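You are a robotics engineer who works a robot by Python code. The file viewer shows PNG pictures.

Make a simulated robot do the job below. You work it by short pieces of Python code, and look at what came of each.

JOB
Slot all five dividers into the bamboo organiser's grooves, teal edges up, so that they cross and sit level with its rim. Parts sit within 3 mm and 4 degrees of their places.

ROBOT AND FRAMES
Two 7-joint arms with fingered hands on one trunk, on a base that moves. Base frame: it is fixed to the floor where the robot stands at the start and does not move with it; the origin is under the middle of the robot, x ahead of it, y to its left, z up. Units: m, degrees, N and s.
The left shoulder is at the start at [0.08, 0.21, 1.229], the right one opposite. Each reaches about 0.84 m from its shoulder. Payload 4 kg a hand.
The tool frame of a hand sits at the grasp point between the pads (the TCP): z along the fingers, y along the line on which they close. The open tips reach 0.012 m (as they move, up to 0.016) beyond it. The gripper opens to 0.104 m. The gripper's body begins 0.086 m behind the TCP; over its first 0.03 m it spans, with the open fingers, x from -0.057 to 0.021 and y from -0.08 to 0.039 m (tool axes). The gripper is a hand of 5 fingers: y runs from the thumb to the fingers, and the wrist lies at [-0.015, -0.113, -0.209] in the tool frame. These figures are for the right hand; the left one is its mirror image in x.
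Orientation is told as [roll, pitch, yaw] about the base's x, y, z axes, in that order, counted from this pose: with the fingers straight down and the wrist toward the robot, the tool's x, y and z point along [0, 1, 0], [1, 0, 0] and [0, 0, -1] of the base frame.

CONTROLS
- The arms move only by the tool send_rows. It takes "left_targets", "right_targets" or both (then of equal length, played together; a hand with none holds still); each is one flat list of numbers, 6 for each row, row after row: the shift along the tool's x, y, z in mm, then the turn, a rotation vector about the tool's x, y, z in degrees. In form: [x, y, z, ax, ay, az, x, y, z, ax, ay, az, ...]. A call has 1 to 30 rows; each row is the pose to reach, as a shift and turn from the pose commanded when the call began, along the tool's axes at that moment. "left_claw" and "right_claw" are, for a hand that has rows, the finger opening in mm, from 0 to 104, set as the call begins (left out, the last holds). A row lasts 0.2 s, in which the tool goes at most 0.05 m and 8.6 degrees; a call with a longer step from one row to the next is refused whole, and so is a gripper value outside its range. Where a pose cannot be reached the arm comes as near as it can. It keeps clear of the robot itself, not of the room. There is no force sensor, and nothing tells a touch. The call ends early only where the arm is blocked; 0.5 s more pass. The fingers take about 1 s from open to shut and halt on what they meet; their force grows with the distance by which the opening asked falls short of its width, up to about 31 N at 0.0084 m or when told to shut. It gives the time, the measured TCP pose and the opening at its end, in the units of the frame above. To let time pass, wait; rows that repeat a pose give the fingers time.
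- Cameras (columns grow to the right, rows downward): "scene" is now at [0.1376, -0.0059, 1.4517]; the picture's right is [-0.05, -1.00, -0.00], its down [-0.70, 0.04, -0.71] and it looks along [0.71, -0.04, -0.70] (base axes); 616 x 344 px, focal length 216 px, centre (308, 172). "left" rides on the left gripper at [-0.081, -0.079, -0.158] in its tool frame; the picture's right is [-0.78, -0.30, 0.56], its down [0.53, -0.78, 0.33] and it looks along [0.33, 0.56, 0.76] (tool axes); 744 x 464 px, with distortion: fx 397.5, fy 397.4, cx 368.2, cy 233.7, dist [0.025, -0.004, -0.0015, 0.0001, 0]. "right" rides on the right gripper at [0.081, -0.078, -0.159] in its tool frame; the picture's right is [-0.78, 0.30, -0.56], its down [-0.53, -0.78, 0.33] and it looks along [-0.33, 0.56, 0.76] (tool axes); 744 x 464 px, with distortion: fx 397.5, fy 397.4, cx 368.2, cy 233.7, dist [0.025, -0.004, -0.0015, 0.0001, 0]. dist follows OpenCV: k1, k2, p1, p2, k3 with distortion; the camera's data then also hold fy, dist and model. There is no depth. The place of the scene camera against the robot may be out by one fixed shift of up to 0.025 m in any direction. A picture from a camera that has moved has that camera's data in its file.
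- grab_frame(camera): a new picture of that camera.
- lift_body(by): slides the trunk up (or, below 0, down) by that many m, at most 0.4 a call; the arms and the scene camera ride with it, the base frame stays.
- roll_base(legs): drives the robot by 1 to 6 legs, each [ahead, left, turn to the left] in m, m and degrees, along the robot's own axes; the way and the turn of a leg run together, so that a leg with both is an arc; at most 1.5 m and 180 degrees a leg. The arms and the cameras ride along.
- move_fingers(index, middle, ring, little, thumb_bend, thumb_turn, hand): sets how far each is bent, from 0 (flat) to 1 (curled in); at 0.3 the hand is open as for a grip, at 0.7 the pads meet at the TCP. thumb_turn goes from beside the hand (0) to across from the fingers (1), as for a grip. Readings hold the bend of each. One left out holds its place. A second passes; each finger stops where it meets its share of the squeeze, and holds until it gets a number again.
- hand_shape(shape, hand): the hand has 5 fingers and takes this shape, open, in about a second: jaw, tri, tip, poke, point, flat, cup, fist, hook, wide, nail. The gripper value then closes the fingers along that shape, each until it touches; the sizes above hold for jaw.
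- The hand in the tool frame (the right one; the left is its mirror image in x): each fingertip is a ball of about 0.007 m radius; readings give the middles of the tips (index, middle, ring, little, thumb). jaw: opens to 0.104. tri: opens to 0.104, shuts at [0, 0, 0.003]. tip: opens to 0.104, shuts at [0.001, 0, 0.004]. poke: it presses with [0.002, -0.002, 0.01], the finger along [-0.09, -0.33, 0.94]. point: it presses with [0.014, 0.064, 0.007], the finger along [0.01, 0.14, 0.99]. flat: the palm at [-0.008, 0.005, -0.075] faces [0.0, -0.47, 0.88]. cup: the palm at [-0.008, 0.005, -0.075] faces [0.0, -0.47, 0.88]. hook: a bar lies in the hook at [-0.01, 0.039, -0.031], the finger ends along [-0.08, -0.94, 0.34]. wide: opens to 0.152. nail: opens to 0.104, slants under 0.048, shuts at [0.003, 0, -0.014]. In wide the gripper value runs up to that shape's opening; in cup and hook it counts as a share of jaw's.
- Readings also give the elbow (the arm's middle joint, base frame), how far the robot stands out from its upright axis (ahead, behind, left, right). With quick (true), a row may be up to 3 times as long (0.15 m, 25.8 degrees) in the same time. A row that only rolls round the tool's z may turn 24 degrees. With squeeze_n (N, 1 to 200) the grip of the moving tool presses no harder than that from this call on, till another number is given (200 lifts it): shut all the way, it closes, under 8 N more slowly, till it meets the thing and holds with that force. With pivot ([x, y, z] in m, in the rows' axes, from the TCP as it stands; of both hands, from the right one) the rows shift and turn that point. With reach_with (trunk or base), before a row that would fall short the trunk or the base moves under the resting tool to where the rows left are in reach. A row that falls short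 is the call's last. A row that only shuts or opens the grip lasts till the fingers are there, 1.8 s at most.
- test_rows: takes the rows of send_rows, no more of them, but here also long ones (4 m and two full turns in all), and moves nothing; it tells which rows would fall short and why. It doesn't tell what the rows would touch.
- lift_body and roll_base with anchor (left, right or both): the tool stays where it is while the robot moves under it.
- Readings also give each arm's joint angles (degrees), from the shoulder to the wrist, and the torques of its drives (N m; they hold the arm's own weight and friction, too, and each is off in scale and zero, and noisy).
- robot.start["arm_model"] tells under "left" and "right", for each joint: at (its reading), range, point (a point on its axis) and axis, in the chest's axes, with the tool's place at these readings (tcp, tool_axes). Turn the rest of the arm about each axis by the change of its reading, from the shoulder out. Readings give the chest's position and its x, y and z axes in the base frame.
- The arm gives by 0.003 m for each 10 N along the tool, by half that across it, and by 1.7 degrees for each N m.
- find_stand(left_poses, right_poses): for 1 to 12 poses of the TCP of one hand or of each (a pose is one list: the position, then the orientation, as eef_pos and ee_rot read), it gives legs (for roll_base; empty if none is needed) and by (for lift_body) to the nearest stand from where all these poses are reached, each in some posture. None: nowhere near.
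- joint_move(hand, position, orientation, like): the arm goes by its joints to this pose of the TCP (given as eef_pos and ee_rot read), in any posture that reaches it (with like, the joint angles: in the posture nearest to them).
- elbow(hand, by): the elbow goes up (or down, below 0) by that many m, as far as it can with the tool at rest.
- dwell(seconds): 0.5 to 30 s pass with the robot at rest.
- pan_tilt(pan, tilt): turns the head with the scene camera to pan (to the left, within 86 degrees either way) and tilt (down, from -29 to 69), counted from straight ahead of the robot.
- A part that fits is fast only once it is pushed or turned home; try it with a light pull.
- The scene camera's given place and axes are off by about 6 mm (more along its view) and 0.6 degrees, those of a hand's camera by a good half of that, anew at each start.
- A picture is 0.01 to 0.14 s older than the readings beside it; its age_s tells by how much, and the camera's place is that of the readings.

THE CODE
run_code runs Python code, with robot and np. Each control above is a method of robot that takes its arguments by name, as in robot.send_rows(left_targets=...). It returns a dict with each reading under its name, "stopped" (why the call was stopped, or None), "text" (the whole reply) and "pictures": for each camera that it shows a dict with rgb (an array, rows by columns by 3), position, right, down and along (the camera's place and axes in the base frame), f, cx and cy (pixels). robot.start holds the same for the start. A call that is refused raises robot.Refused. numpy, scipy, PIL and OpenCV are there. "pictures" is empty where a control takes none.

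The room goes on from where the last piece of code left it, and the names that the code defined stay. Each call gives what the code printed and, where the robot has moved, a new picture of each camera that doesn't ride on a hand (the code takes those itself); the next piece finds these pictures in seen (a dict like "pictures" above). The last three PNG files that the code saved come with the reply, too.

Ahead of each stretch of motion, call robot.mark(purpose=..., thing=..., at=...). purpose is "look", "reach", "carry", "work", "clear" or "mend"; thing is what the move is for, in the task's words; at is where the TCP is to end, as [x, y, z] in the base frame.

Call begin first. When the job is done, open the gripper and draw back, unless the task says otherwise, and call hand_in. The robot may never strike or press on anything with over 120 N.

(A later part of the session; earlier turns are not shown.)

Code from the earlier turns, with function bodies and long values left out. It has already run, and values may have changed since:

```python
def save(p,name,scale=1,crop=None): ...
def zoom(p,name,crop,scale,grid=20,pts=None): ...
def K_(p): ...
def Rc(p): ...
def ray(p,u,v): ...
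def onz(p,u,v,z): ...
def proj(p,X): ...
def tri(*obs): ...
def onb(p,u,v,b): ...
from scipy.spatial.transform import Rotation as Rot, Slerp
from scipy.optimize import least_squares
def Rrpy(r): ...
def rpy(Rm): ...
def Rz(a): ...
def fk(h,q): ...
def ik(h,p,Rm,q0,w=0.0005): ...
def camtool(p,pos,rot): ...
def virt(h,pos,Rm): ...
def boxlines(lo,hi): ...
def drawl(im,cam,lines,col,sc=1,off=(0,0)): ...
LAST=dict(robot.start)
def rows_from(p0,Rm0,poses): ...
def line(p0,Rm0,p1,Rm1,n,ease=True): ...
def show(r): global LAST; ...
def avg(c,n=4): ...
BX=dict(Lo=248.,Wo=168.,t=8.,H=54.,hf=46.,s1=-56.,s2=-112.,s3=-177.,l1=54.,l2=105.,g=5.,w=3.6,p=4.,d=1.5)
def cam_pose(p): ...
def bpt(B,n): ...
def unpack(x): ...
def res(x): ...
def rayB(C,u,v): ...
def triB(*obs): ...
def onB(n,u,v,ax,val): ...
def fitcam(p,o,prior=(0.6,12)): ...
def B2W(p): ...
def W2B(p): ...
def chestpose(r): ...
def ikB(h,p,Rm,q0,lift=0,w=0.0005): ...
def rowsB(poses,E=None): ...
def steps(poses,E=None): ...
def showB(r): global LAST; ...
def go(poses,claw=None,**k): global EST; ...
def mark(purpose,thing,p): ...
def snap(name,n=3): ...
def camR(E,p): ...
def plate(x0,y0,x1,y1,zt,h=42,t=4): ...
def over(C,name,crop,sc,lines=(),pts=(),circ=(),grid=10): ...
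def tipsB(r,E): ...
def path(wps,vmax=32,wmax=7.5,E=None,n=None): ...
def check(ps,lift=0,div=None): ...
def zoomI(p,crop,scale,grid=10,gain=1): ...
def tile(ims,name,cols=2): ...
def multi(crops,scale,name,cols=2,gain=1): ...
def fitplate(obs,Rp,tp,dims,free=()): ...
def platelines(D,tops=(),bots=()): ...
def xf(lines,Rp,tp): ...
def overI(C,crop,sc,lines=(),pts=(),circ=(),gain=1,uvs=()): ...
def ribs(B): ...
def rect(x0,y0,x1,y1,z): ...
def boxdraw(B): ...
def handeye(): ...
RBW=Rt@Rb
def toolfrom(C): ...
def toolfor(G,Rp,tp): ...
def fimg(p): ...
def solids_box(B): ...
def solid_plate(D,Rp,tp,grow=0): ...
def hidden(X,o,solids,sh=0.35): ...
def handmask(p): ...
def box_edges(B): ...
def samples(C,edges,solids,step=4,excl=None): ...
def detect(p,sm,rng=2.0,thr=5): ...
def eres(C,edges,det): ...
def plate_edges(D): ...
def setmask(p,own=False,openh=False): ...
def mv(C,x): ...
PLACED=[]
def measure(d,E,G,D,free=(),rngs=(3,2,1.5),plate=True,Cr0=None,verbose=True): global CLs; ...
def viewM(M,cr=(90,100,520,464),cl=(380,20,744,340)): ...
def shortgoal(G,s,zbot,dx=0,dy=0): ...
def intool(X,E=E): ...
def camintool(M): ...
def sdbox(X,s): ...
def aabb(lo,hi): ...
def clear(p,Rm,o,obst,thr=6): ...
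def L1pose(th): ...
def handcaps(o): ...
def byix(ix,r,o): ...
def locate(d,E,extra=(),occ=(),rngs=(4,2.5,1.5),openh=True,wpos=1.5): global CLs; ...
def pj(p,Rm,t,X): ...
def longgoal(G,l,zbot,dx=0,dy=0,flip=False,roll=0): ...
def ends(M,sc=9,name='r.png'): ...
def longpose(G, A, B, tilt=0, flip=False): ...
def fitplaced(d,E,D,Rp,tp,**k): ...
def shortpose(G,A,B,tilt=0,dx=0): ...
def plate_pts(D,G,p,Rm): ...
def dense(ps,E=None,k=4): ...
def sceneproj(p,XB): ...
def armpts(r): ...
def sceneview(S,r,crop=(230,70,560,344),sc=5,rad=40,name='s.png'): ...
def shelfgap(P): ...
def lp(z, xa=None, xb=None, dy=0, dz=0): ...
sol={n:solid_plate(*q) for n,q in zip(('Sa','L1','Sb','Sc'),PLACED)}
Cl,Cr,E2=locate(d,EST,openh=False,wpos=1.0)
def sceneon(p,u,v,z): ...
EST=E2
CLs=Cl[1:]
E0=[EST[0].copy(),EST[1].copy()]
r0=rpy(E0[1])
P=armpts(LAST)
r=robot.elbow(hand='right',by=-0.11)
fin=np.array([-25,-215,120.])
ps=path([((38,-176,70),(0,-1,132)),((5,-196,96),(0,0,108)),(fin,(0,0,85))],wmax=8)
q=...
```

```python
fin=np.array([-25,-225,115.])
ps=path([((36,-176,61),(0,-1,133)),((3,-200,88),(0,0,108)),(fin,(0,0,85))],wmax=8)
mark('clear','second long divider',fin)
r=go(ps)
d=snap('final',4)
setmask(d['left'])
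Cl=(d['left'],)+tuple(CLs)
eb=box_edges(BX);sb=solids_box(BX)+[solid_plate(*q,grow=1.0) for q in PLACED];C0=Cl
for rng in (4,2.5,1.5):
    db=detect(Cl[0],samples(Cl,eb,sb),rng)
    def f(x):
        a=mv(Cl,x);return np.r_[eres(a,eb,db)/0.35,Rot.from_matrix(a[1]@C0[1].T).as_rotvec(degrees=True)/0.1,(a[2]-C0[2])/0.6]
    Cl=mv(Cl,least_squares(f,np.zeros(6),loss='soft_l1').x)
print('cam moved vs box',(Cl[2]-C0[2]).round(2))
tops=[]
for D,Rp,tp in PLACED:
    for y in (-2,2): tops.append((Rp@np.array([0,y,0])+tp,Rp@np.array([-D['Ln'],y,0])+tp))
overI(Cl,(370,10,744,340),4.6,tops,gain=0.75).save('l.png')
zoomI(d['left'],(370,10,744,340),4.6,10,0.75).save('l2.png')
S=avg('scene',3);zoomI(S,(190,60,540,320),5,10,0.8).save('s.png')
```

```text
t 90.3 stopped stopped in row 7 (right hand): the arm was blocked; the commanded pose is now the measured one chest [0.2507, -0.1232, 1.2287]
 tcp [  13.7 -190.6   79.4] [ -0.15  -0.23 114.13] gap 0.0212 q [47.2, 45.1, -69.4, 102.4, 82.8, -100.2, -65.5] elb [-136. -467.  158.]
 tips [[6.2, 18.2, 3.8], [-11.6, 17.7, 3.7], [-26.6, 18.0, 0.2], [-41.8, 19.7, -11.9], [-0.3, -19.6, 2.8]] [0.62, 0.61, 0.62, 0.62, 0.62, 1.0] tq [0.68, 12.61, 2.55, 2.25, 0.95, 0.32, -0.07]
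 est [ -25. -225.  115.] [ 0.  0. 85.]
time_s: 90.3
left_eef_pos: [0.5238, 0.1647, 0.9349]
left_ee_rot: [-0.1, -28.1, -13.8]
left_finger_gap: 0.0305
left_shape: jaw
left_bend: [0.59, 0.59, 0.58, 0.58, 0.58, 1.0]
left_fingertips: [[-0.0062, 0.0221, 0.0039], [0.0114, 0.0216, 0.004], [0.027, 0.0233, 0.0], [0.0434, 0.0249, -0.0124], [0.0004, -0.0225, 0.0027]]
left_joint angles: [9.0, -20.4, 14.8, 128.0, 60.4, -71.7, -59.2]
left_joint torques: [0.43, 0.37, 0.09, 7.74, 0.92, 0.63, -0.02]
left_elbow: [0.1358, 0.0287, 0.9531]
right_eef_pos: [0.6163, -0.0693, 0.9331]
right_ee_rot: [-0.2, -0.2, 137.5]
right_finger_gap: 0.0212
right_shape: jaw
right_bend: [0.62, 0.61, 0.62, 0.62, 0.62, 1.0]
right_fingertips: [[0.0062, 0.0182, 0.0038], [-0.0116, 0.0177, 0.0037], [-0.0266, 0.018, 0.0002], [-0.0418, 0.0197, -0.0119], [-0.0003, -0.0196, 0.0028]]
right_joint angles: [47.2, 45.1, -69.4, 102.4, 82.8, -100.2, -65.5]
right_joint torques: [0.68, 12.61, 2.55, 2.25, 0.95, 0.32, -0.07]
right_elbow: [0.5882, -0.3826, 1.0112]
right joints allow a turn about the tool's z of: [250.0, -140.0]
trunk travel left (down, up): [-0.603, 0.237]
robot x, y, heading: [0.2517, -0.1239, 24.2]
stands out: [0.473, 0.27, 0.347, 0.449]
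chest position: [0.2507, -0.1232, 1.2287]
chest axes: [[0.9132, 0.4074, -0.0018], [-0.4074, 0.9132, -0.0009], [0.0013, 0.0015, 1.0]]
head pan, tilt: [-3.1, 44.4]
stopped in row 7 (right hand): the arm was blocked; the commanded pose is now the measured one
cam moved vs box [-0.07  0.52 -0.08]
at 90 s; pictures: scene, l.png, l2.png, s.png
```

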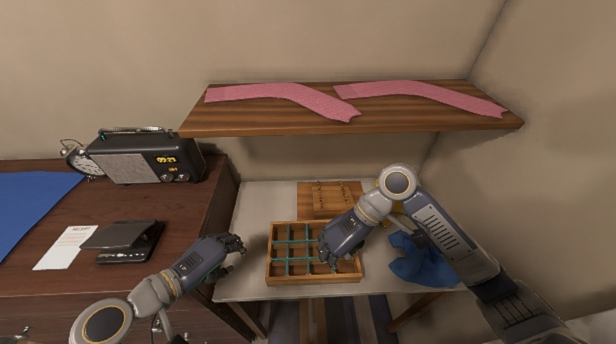

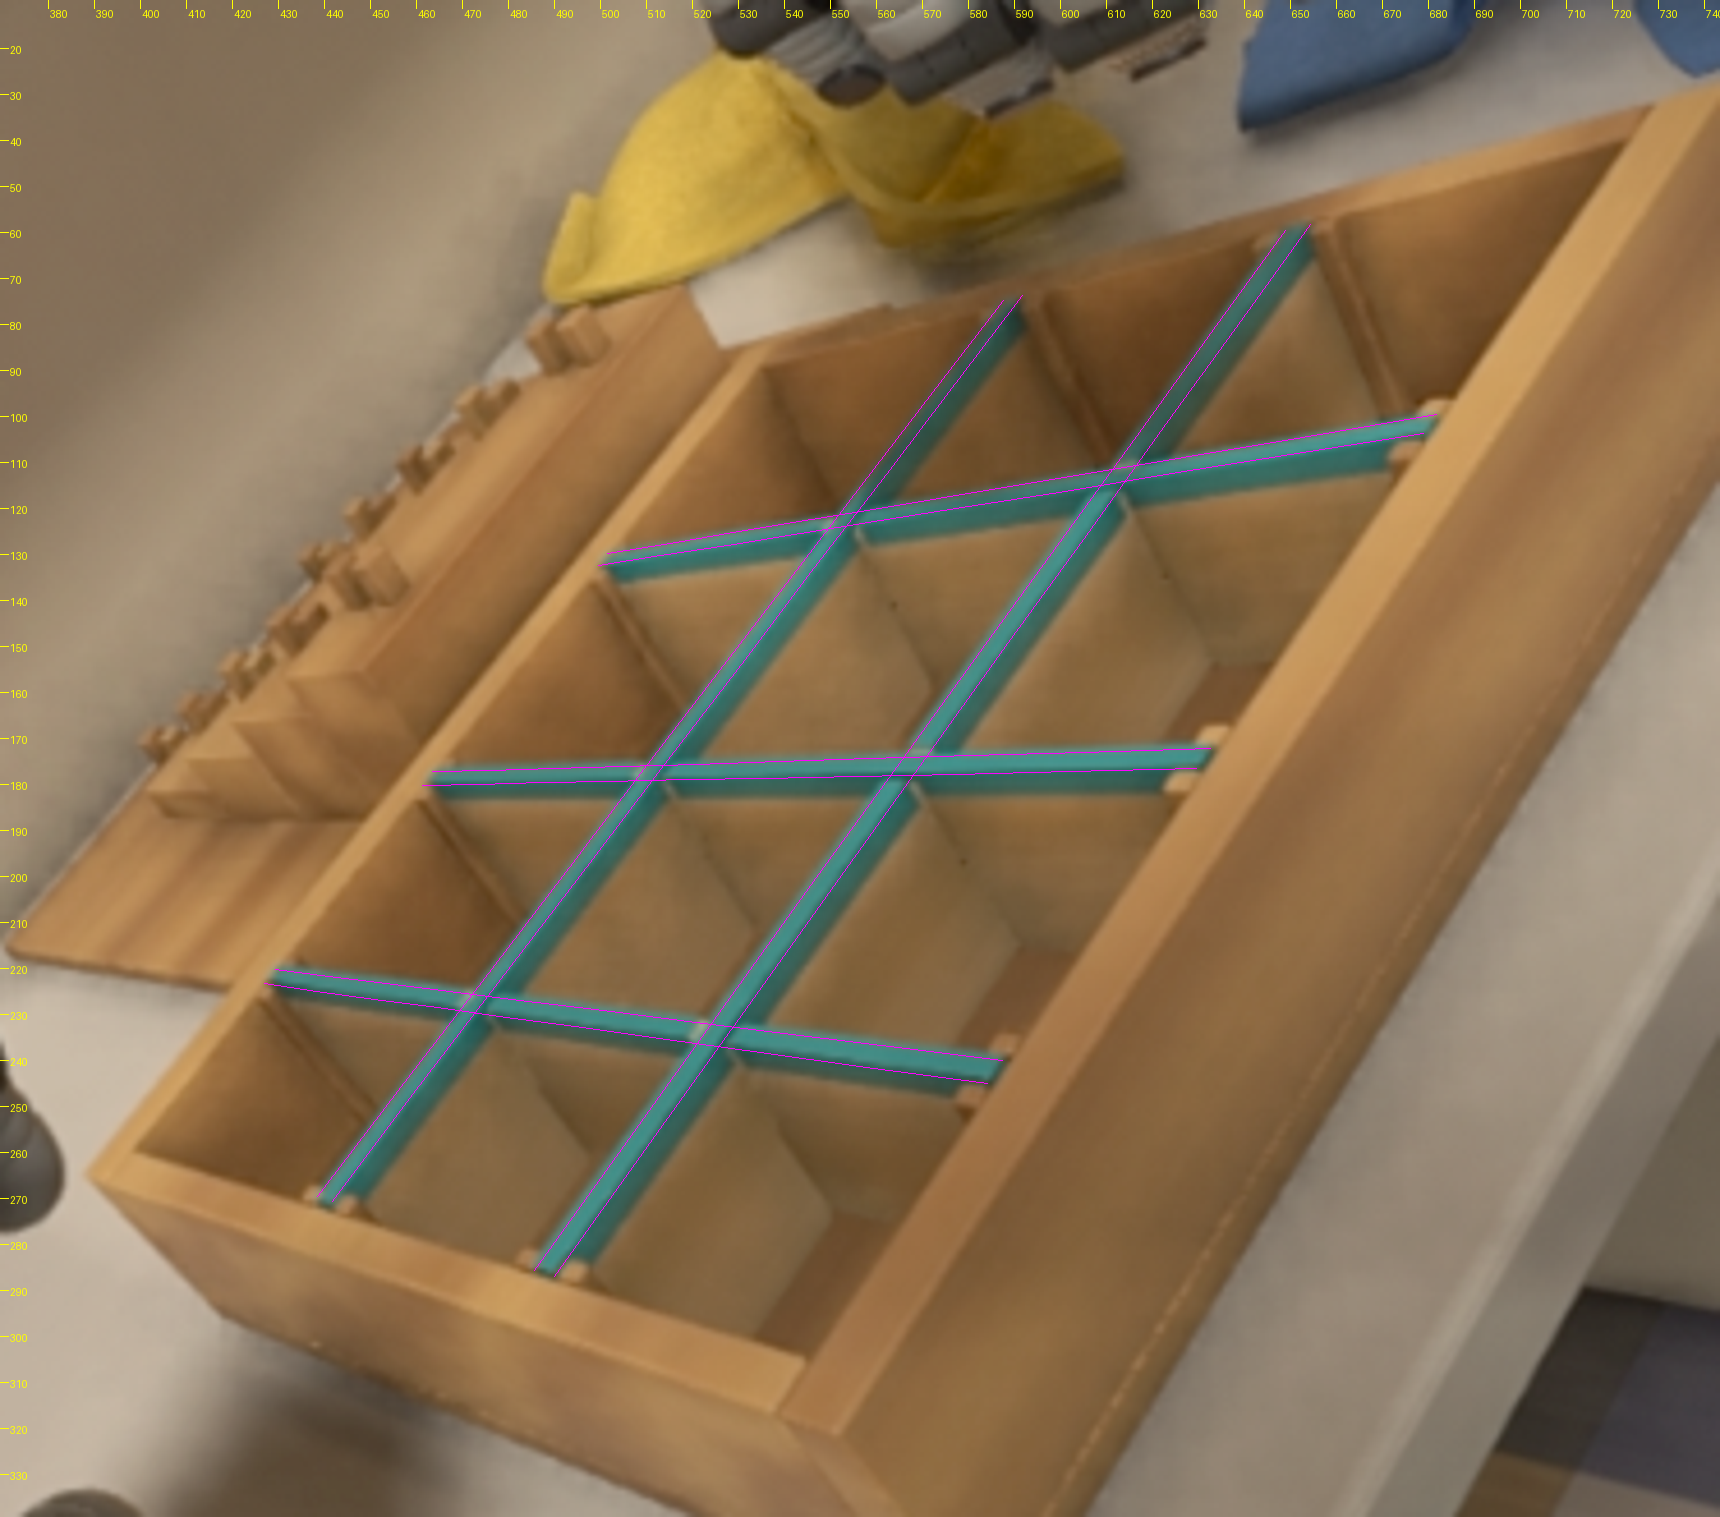

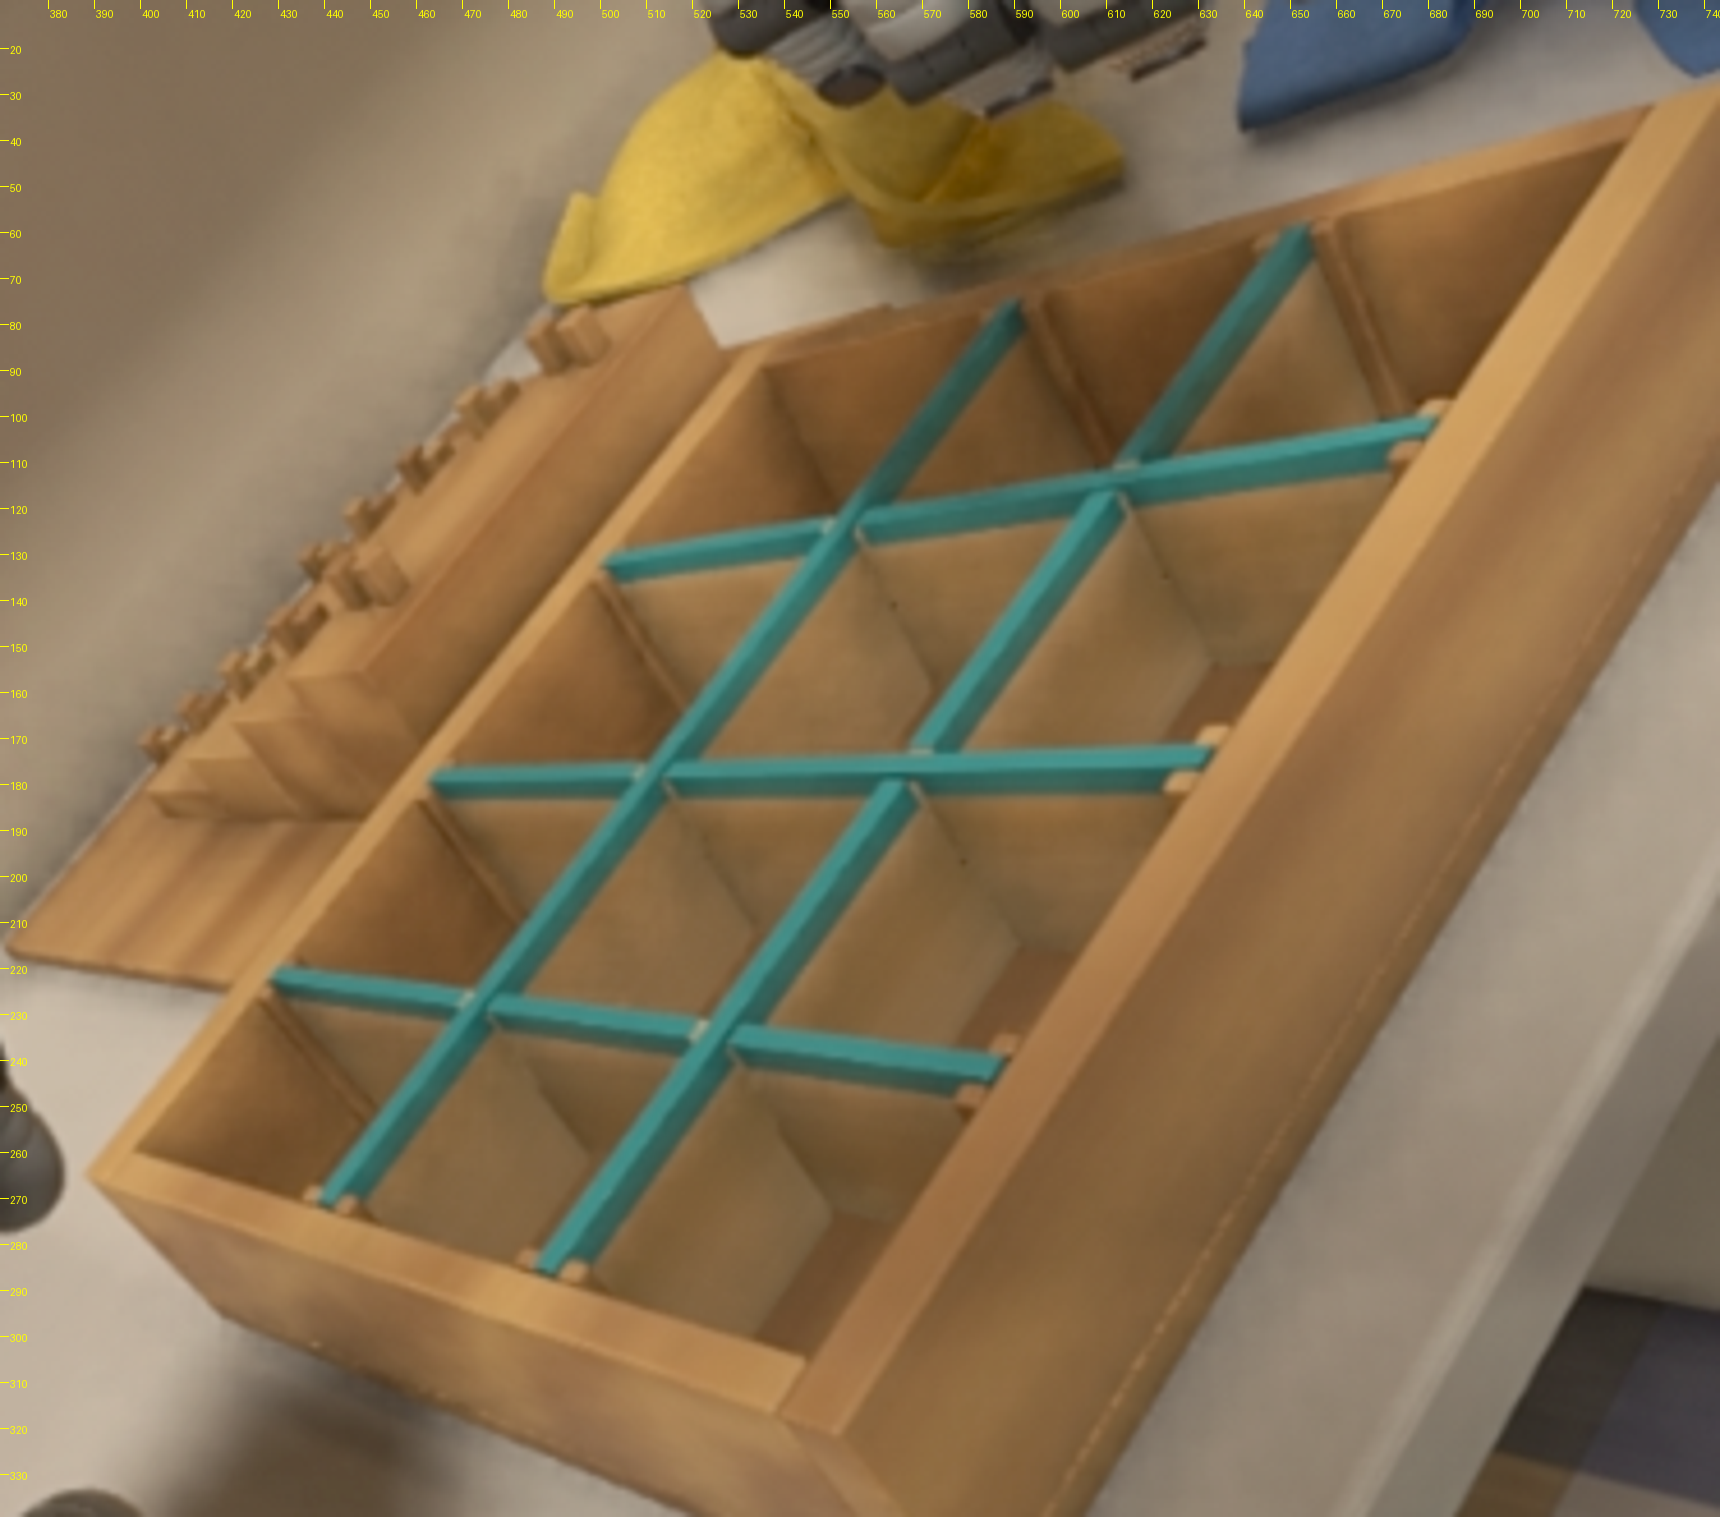

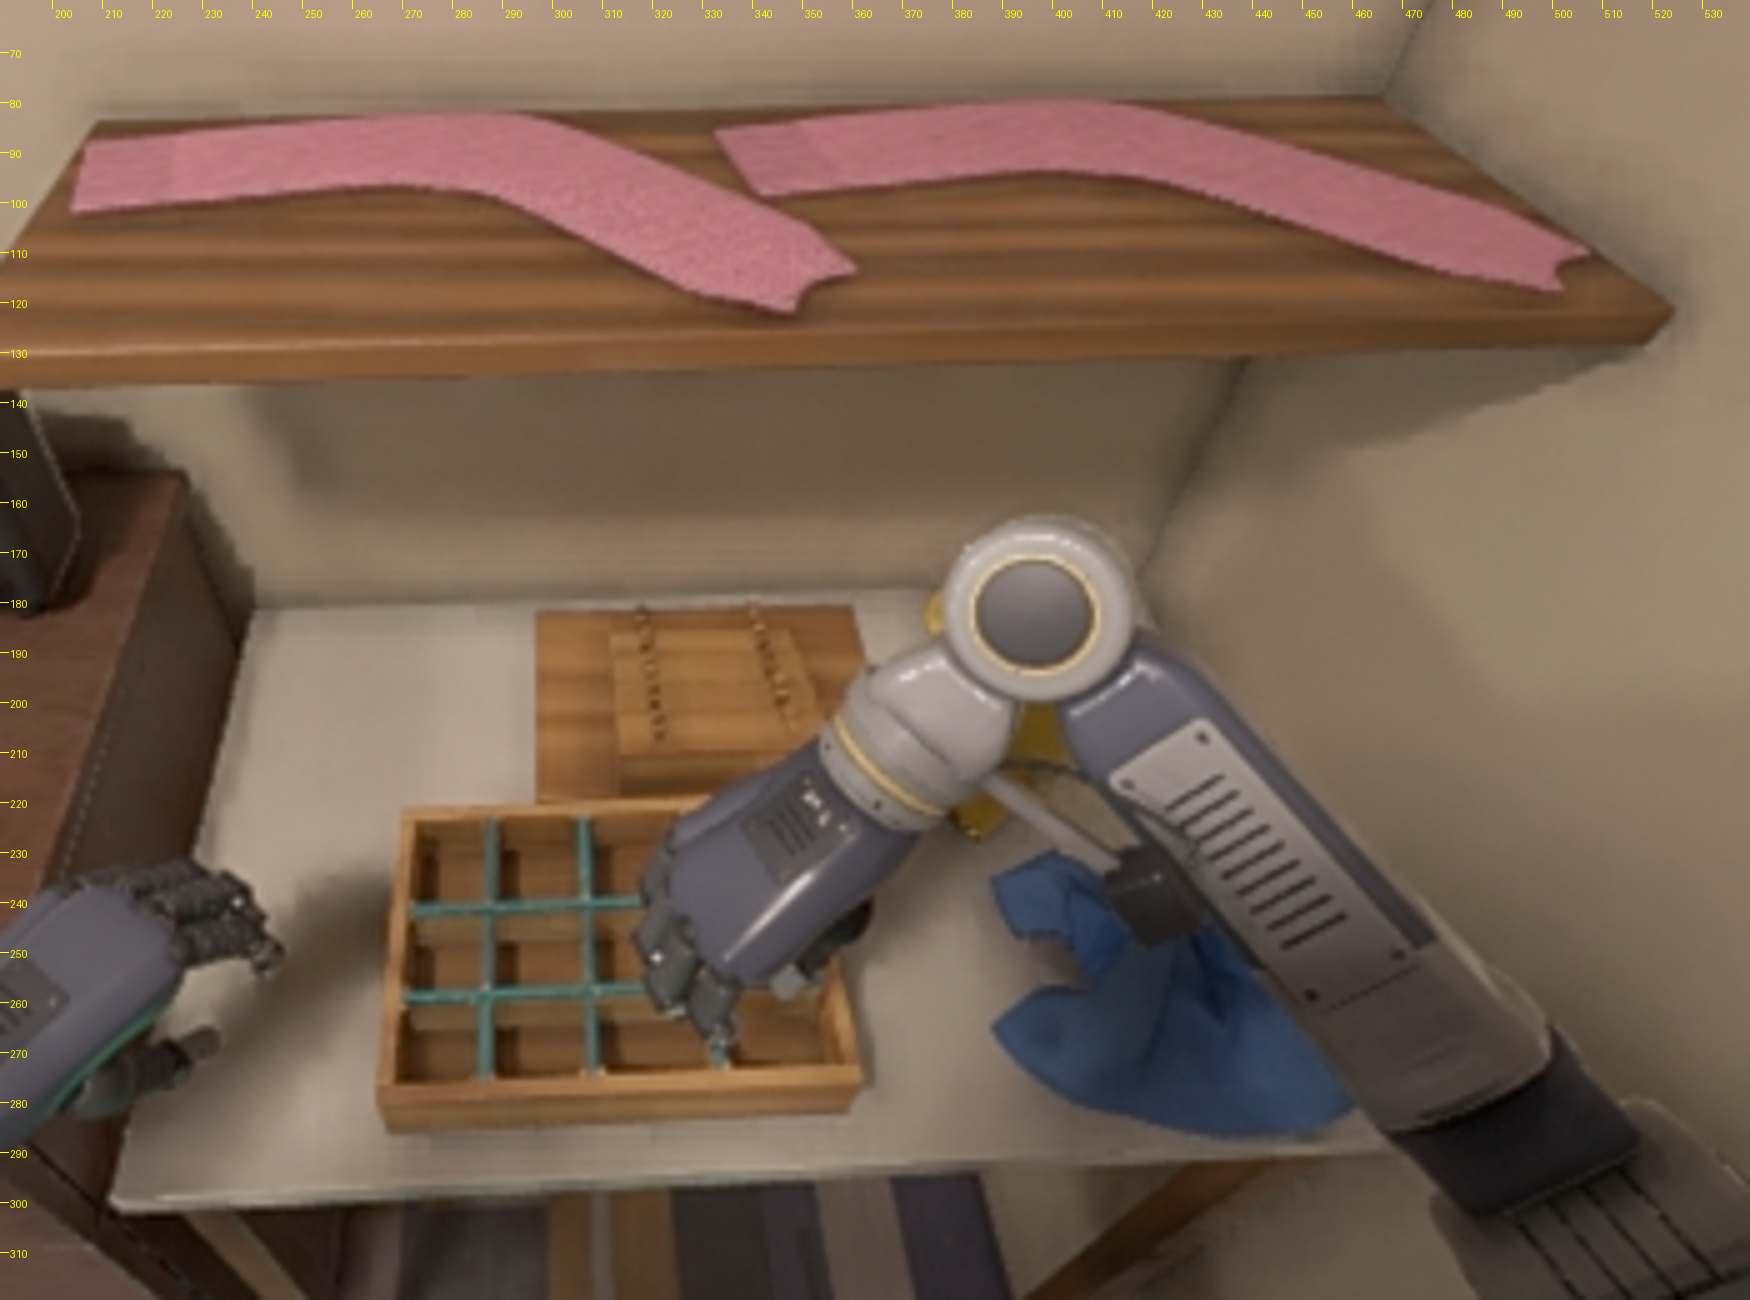

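```python
EST=[np.array([13.7,-190.6,79.4]),Rrpy((-0.15,-0.23,114.13))]
P=armpts(LAST);print(P.round())
Sb=S
robot.mark(purpose='look',thing='right elbow and side wall',at=[0.6163,-0.0693,0.9331])
r=robot.pan_tilt(pan=-62,tilt=48)
S=avg('scene',3);zoomI(S,(0,0,616,344),3,20,0.8).save('s.png')
print(r['text'])
```

```text
[[-264. -304.  446.]
 [-264. -304.  376.]
 [-220. -350.  312.]
 [-135. -468.  159.]
 [ -78. -405.  210.]
 [  70. -290.  290.]
 [  53. -252.  234.]]
time_s: 92.0
left_eef_pos: [0.5238, 0.1646, 0.935]
left_ee_rot: [-0.1, -28.1, -13.8]
left_finger_gap: 0.0305
left_shape: jaw
left_bend: [0.59, 0.59, 0.58, 0.58, 0.58, 1.0]
left_fingertips: [[-0.0062, 0.0221, 0.0039], [0.0114, 0.0216, 0.004], [0.027, 0.0233, 0.0], [0.0434, 0.0249, -0.0124], [0.0004, -0.0225, 0.0027]]
left_joint angles: [9.0, -20.4, 14.8, 128.0, 60.4, -71.8, -59.1]
left_joint torques: [0.39, 0.59, 0.16, 8.17, 0.96, 0.66, 0.0]
left_elbow: [0.1358, 0.0287, 0.9531]
right_eef_pos: [0.6162, -0.0693, 0.9332]
right_ee_rot: [-0.2, -0.2, 137.5]
right_finger_gap: 0.0212
right_shape: jaw
right_bend: [0.62, 0.61, 0.62, 0.62, 0.62, 1.0]
right_fingertips: [[0.0062, 0.0182, 0.0038], [-0.0116, 0.0177, 0.0037], [-0.0266, 0.018, 0.0002], [-0.0418, 0.0197, -0.0119], [-0.0003, -0.0196, 0.0028]]
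right_joint angles: [47.1, 45.1, -69.4, 102.3, 82.8, -100.2, -65.5]
right_joint torques: [0.99, 13.44, 2.36, 2.51, 0.82, 0.42, -0.03]
right_elbow: [0.5882, -0.3826, 1.0112]
trunk travel left (down, up): [-0.603, 0.237]
robot x, y, heading: [0.2517, -0.124, 24.2]
stands out: [0.473, 0.27, 0.347, 0.449]
chest position: [0.2505, -0.1234, 1.2287]
chest axes: [[0.9132, 0.4075, -0.0016], [-0.4075, 0.9132, -0.0008], [0.0011, 0.0014, 1.0]]
head pan, tilt: [-61.9, 48.0]
at 92 s; pictures: scene, s.png
```

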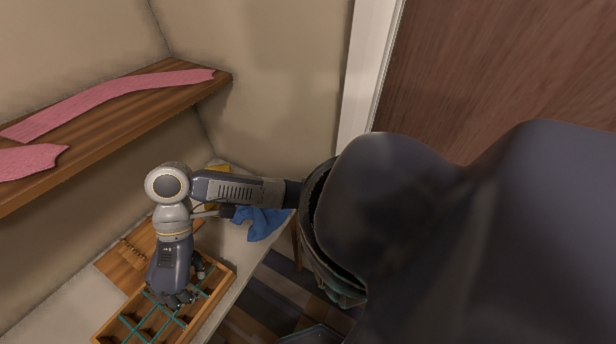

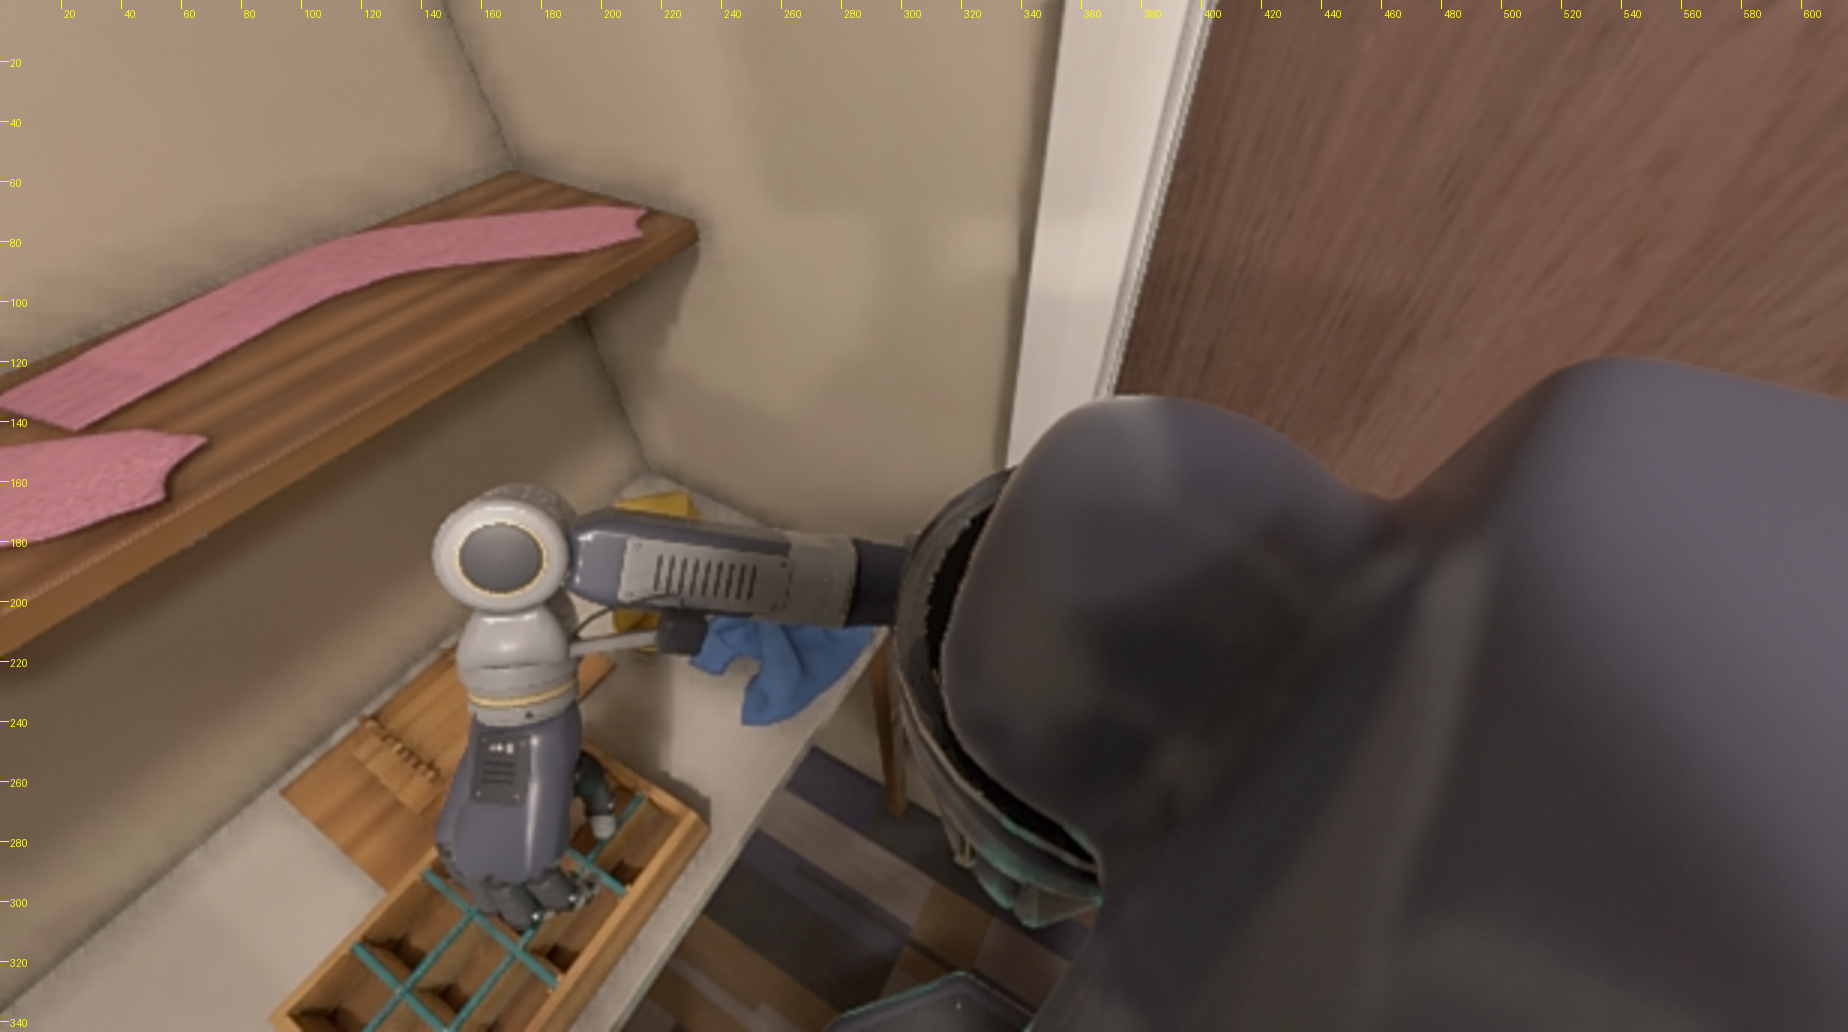

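```python
def sceney(p,u,v,y):
    a=np.array(p['along'])+np.array(p['right'])*(u-p['cx'])/p['f']+np.array(p['down'])*(v-p['cy'])/p['f']
    o=W2B(np.array(p['position']));dv=RBW.T@a;return o+dv*(y-o[1])/dv[1]
print(sceney(S,344,80,-560).round(),sceney(S,384,80,-560).round())
robot.mark(purpose='mend',thing='right elbow near the door frame',at=[0.6162,-0.0693,0.9332])
r=robot.elbow(hand='right',by=-0.03);showB(r);print(r['stopped'],r['stands out'])
d=snap('final2',4)
setmask(d['left']);Cl=(d['left'],)+tuple(Cl[1:]);C0=Cl
for rng in (4,2.5,1.5):
    db=detect(Cl[0],samples(Cl,eb,sb),rng)
    def f(x):
        a=mv(Cl,x);return np.r_[eres(a,eb,db)/0.35,Rot.from_matrix(a[1]@C0[1].T).as_rotvec(degrees=True)/0.1,(a[2]-C0[2])/0.6]
    Cl=mv(Cl,least_squares(f,np.zeros(6),loss='soft_l1').x)
print('cam moved vs box',(Cl[2]-C0[2]).round(2))
for n,(D,Rp,tp) in zip(('Sa','L1','Sb','Sc','L2'),PLACED):
    ep=[e for e in xf(plate_edges(D),Rp,tp) if min(e[0][2],e[1][2])>-8]
    oth=solids_box(BX)+[solid_plate(*q,grow=0 if q[2] is tp else 1.0) for q in PLACED]
    dp=detect(Cl[0],samples(Cl,ep,oth,3),3)
    s_=least_squares(lambda x:eres(Cl,[(a+[0,0,x[0]],b+[0,0,x[0]]) for a,b in ep],dp)/0.3,[0.],loss='soft_l1')
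    print(n,len(dp),'top over rim (mm)',round(tp[2]+s_.x[0],2))
overI(Cl,(370,10,744,340),4.6,tops,gain=0.75).save('l.png')
```

```text
[-134. -560.  408.] [-205. -560.  424.]
t 93.0 stopped None chest [0.2505, -0.1229, 1.2291]
 tcp [  13.  -192.8   79.8] [ -0.15  -0.33 114.13] gap 0.0212 q [40.7, 36.6, -57.0, 102.2, 74.7, -109.3, -67.6] elb [-143. -427.  131.]
 tips [[6.2, 18.2, 3.8], [-11.6, 17.7, 3.7], [-26.6, 18.0, 0.2], [-41.8, 19.7, -11.9], [-0.3, -19.6, 2.8]] [0.62, 0.61, 0.62, 0.62, 0.62, 1.0] tq [-0.11, 11.61, 2.06, 2.44, 0.72, 0.27, -0.04]
None [0.473, 0.27, 0.346, 0.404]
cam moved vs box [-0.05 -1.09  0.26]
Sa 120 top over rim (mm) 1.5
L1 230 top over rim (mm) 0.74
Sb 139 top over rim (mm) 1.15
Sc 148 top over rim (mm) 0.3
L2 216 top over rim (mm) 0.34
at 93 s; pictures: scene, l.png
```

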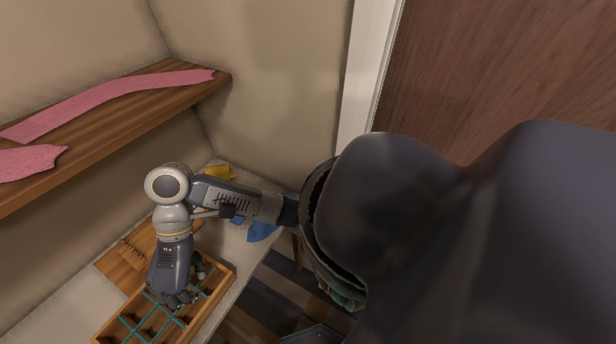

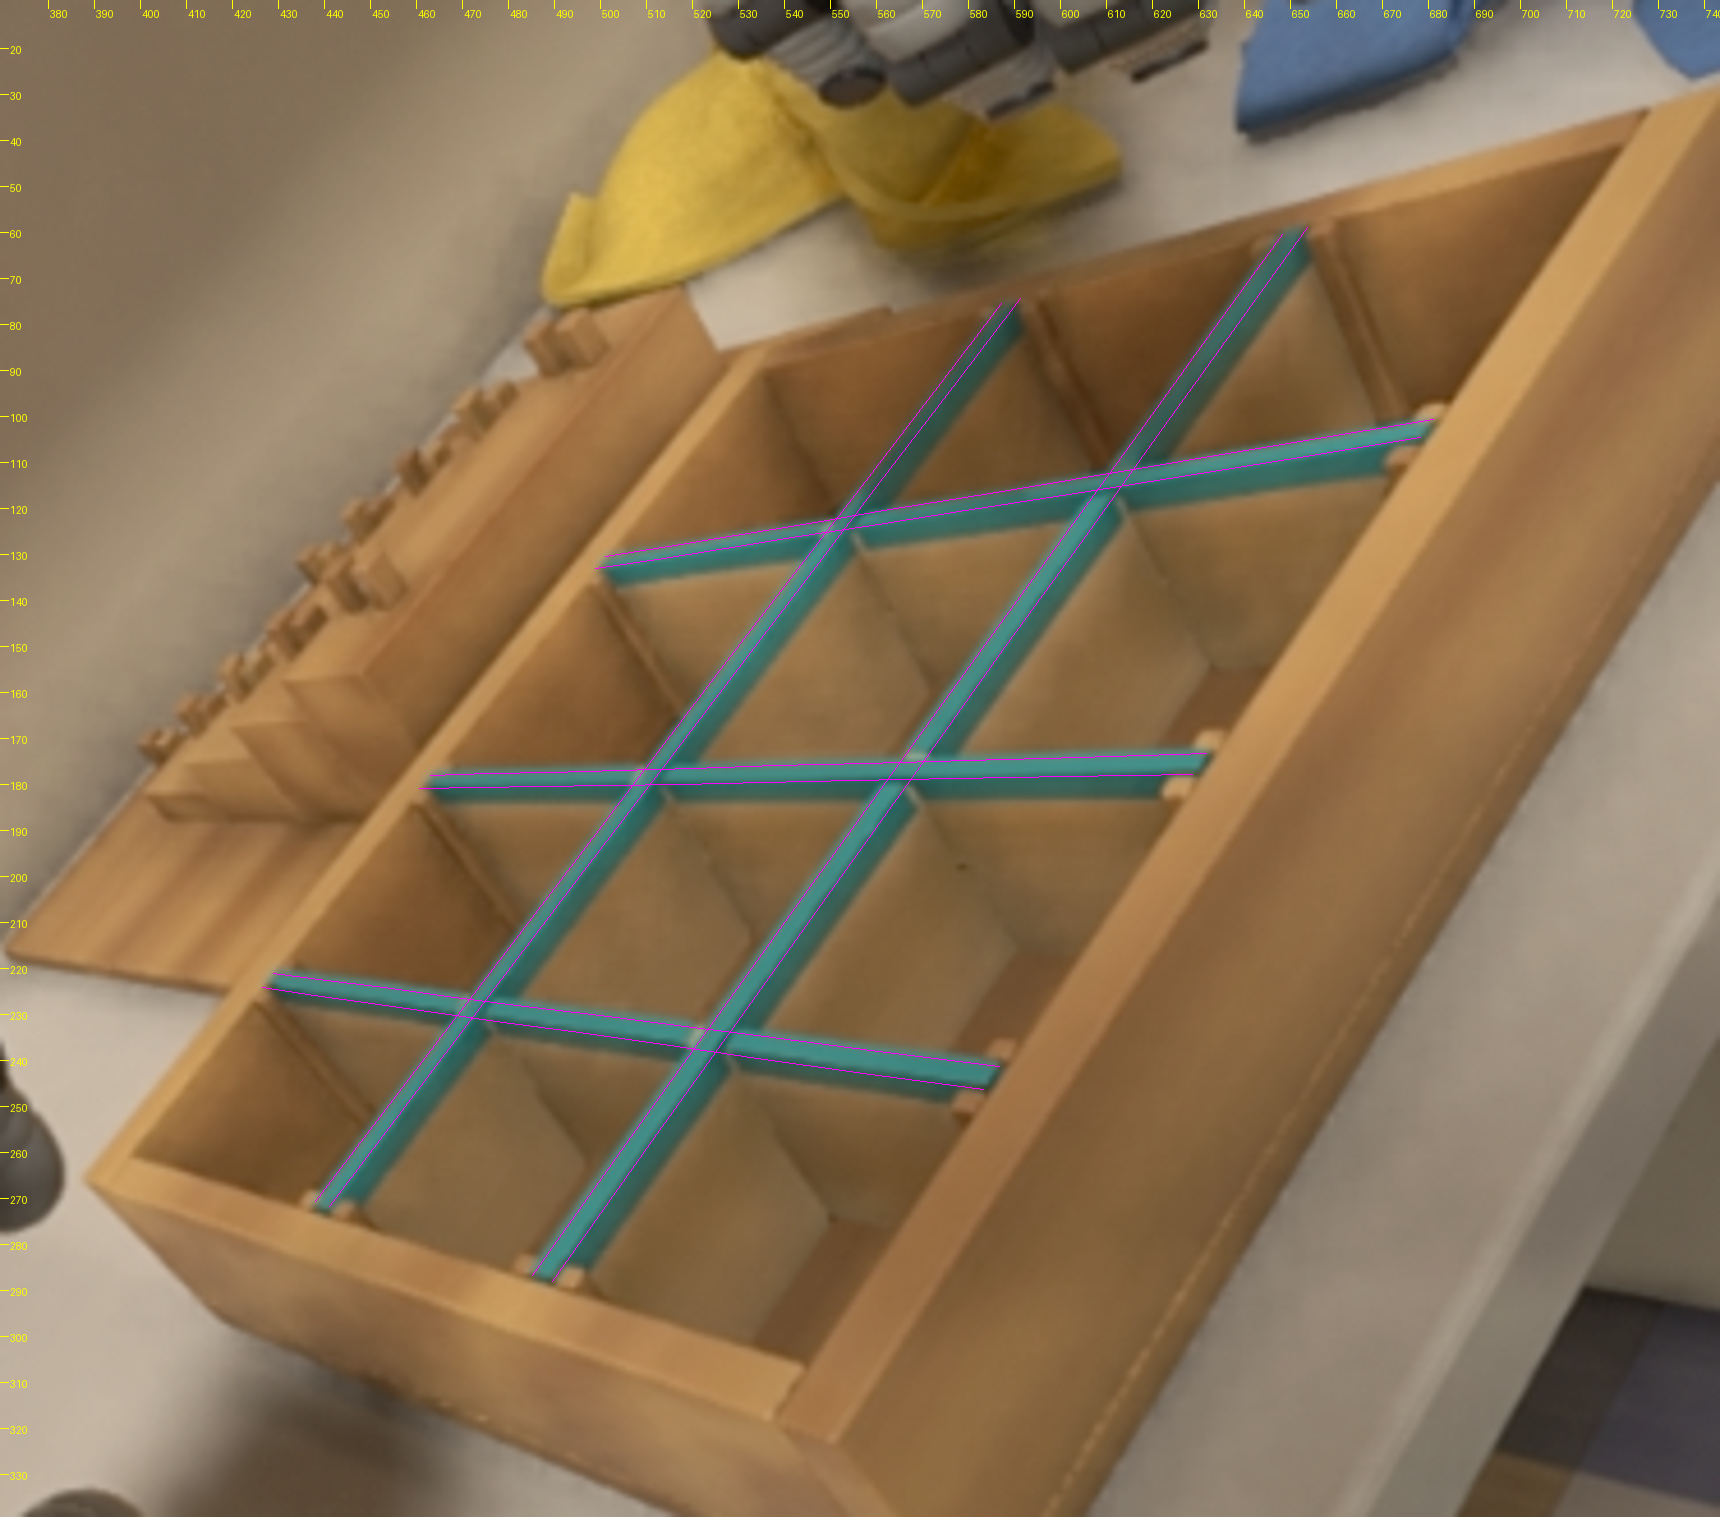

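Request:
hand_in()

```text
Handed in.
```

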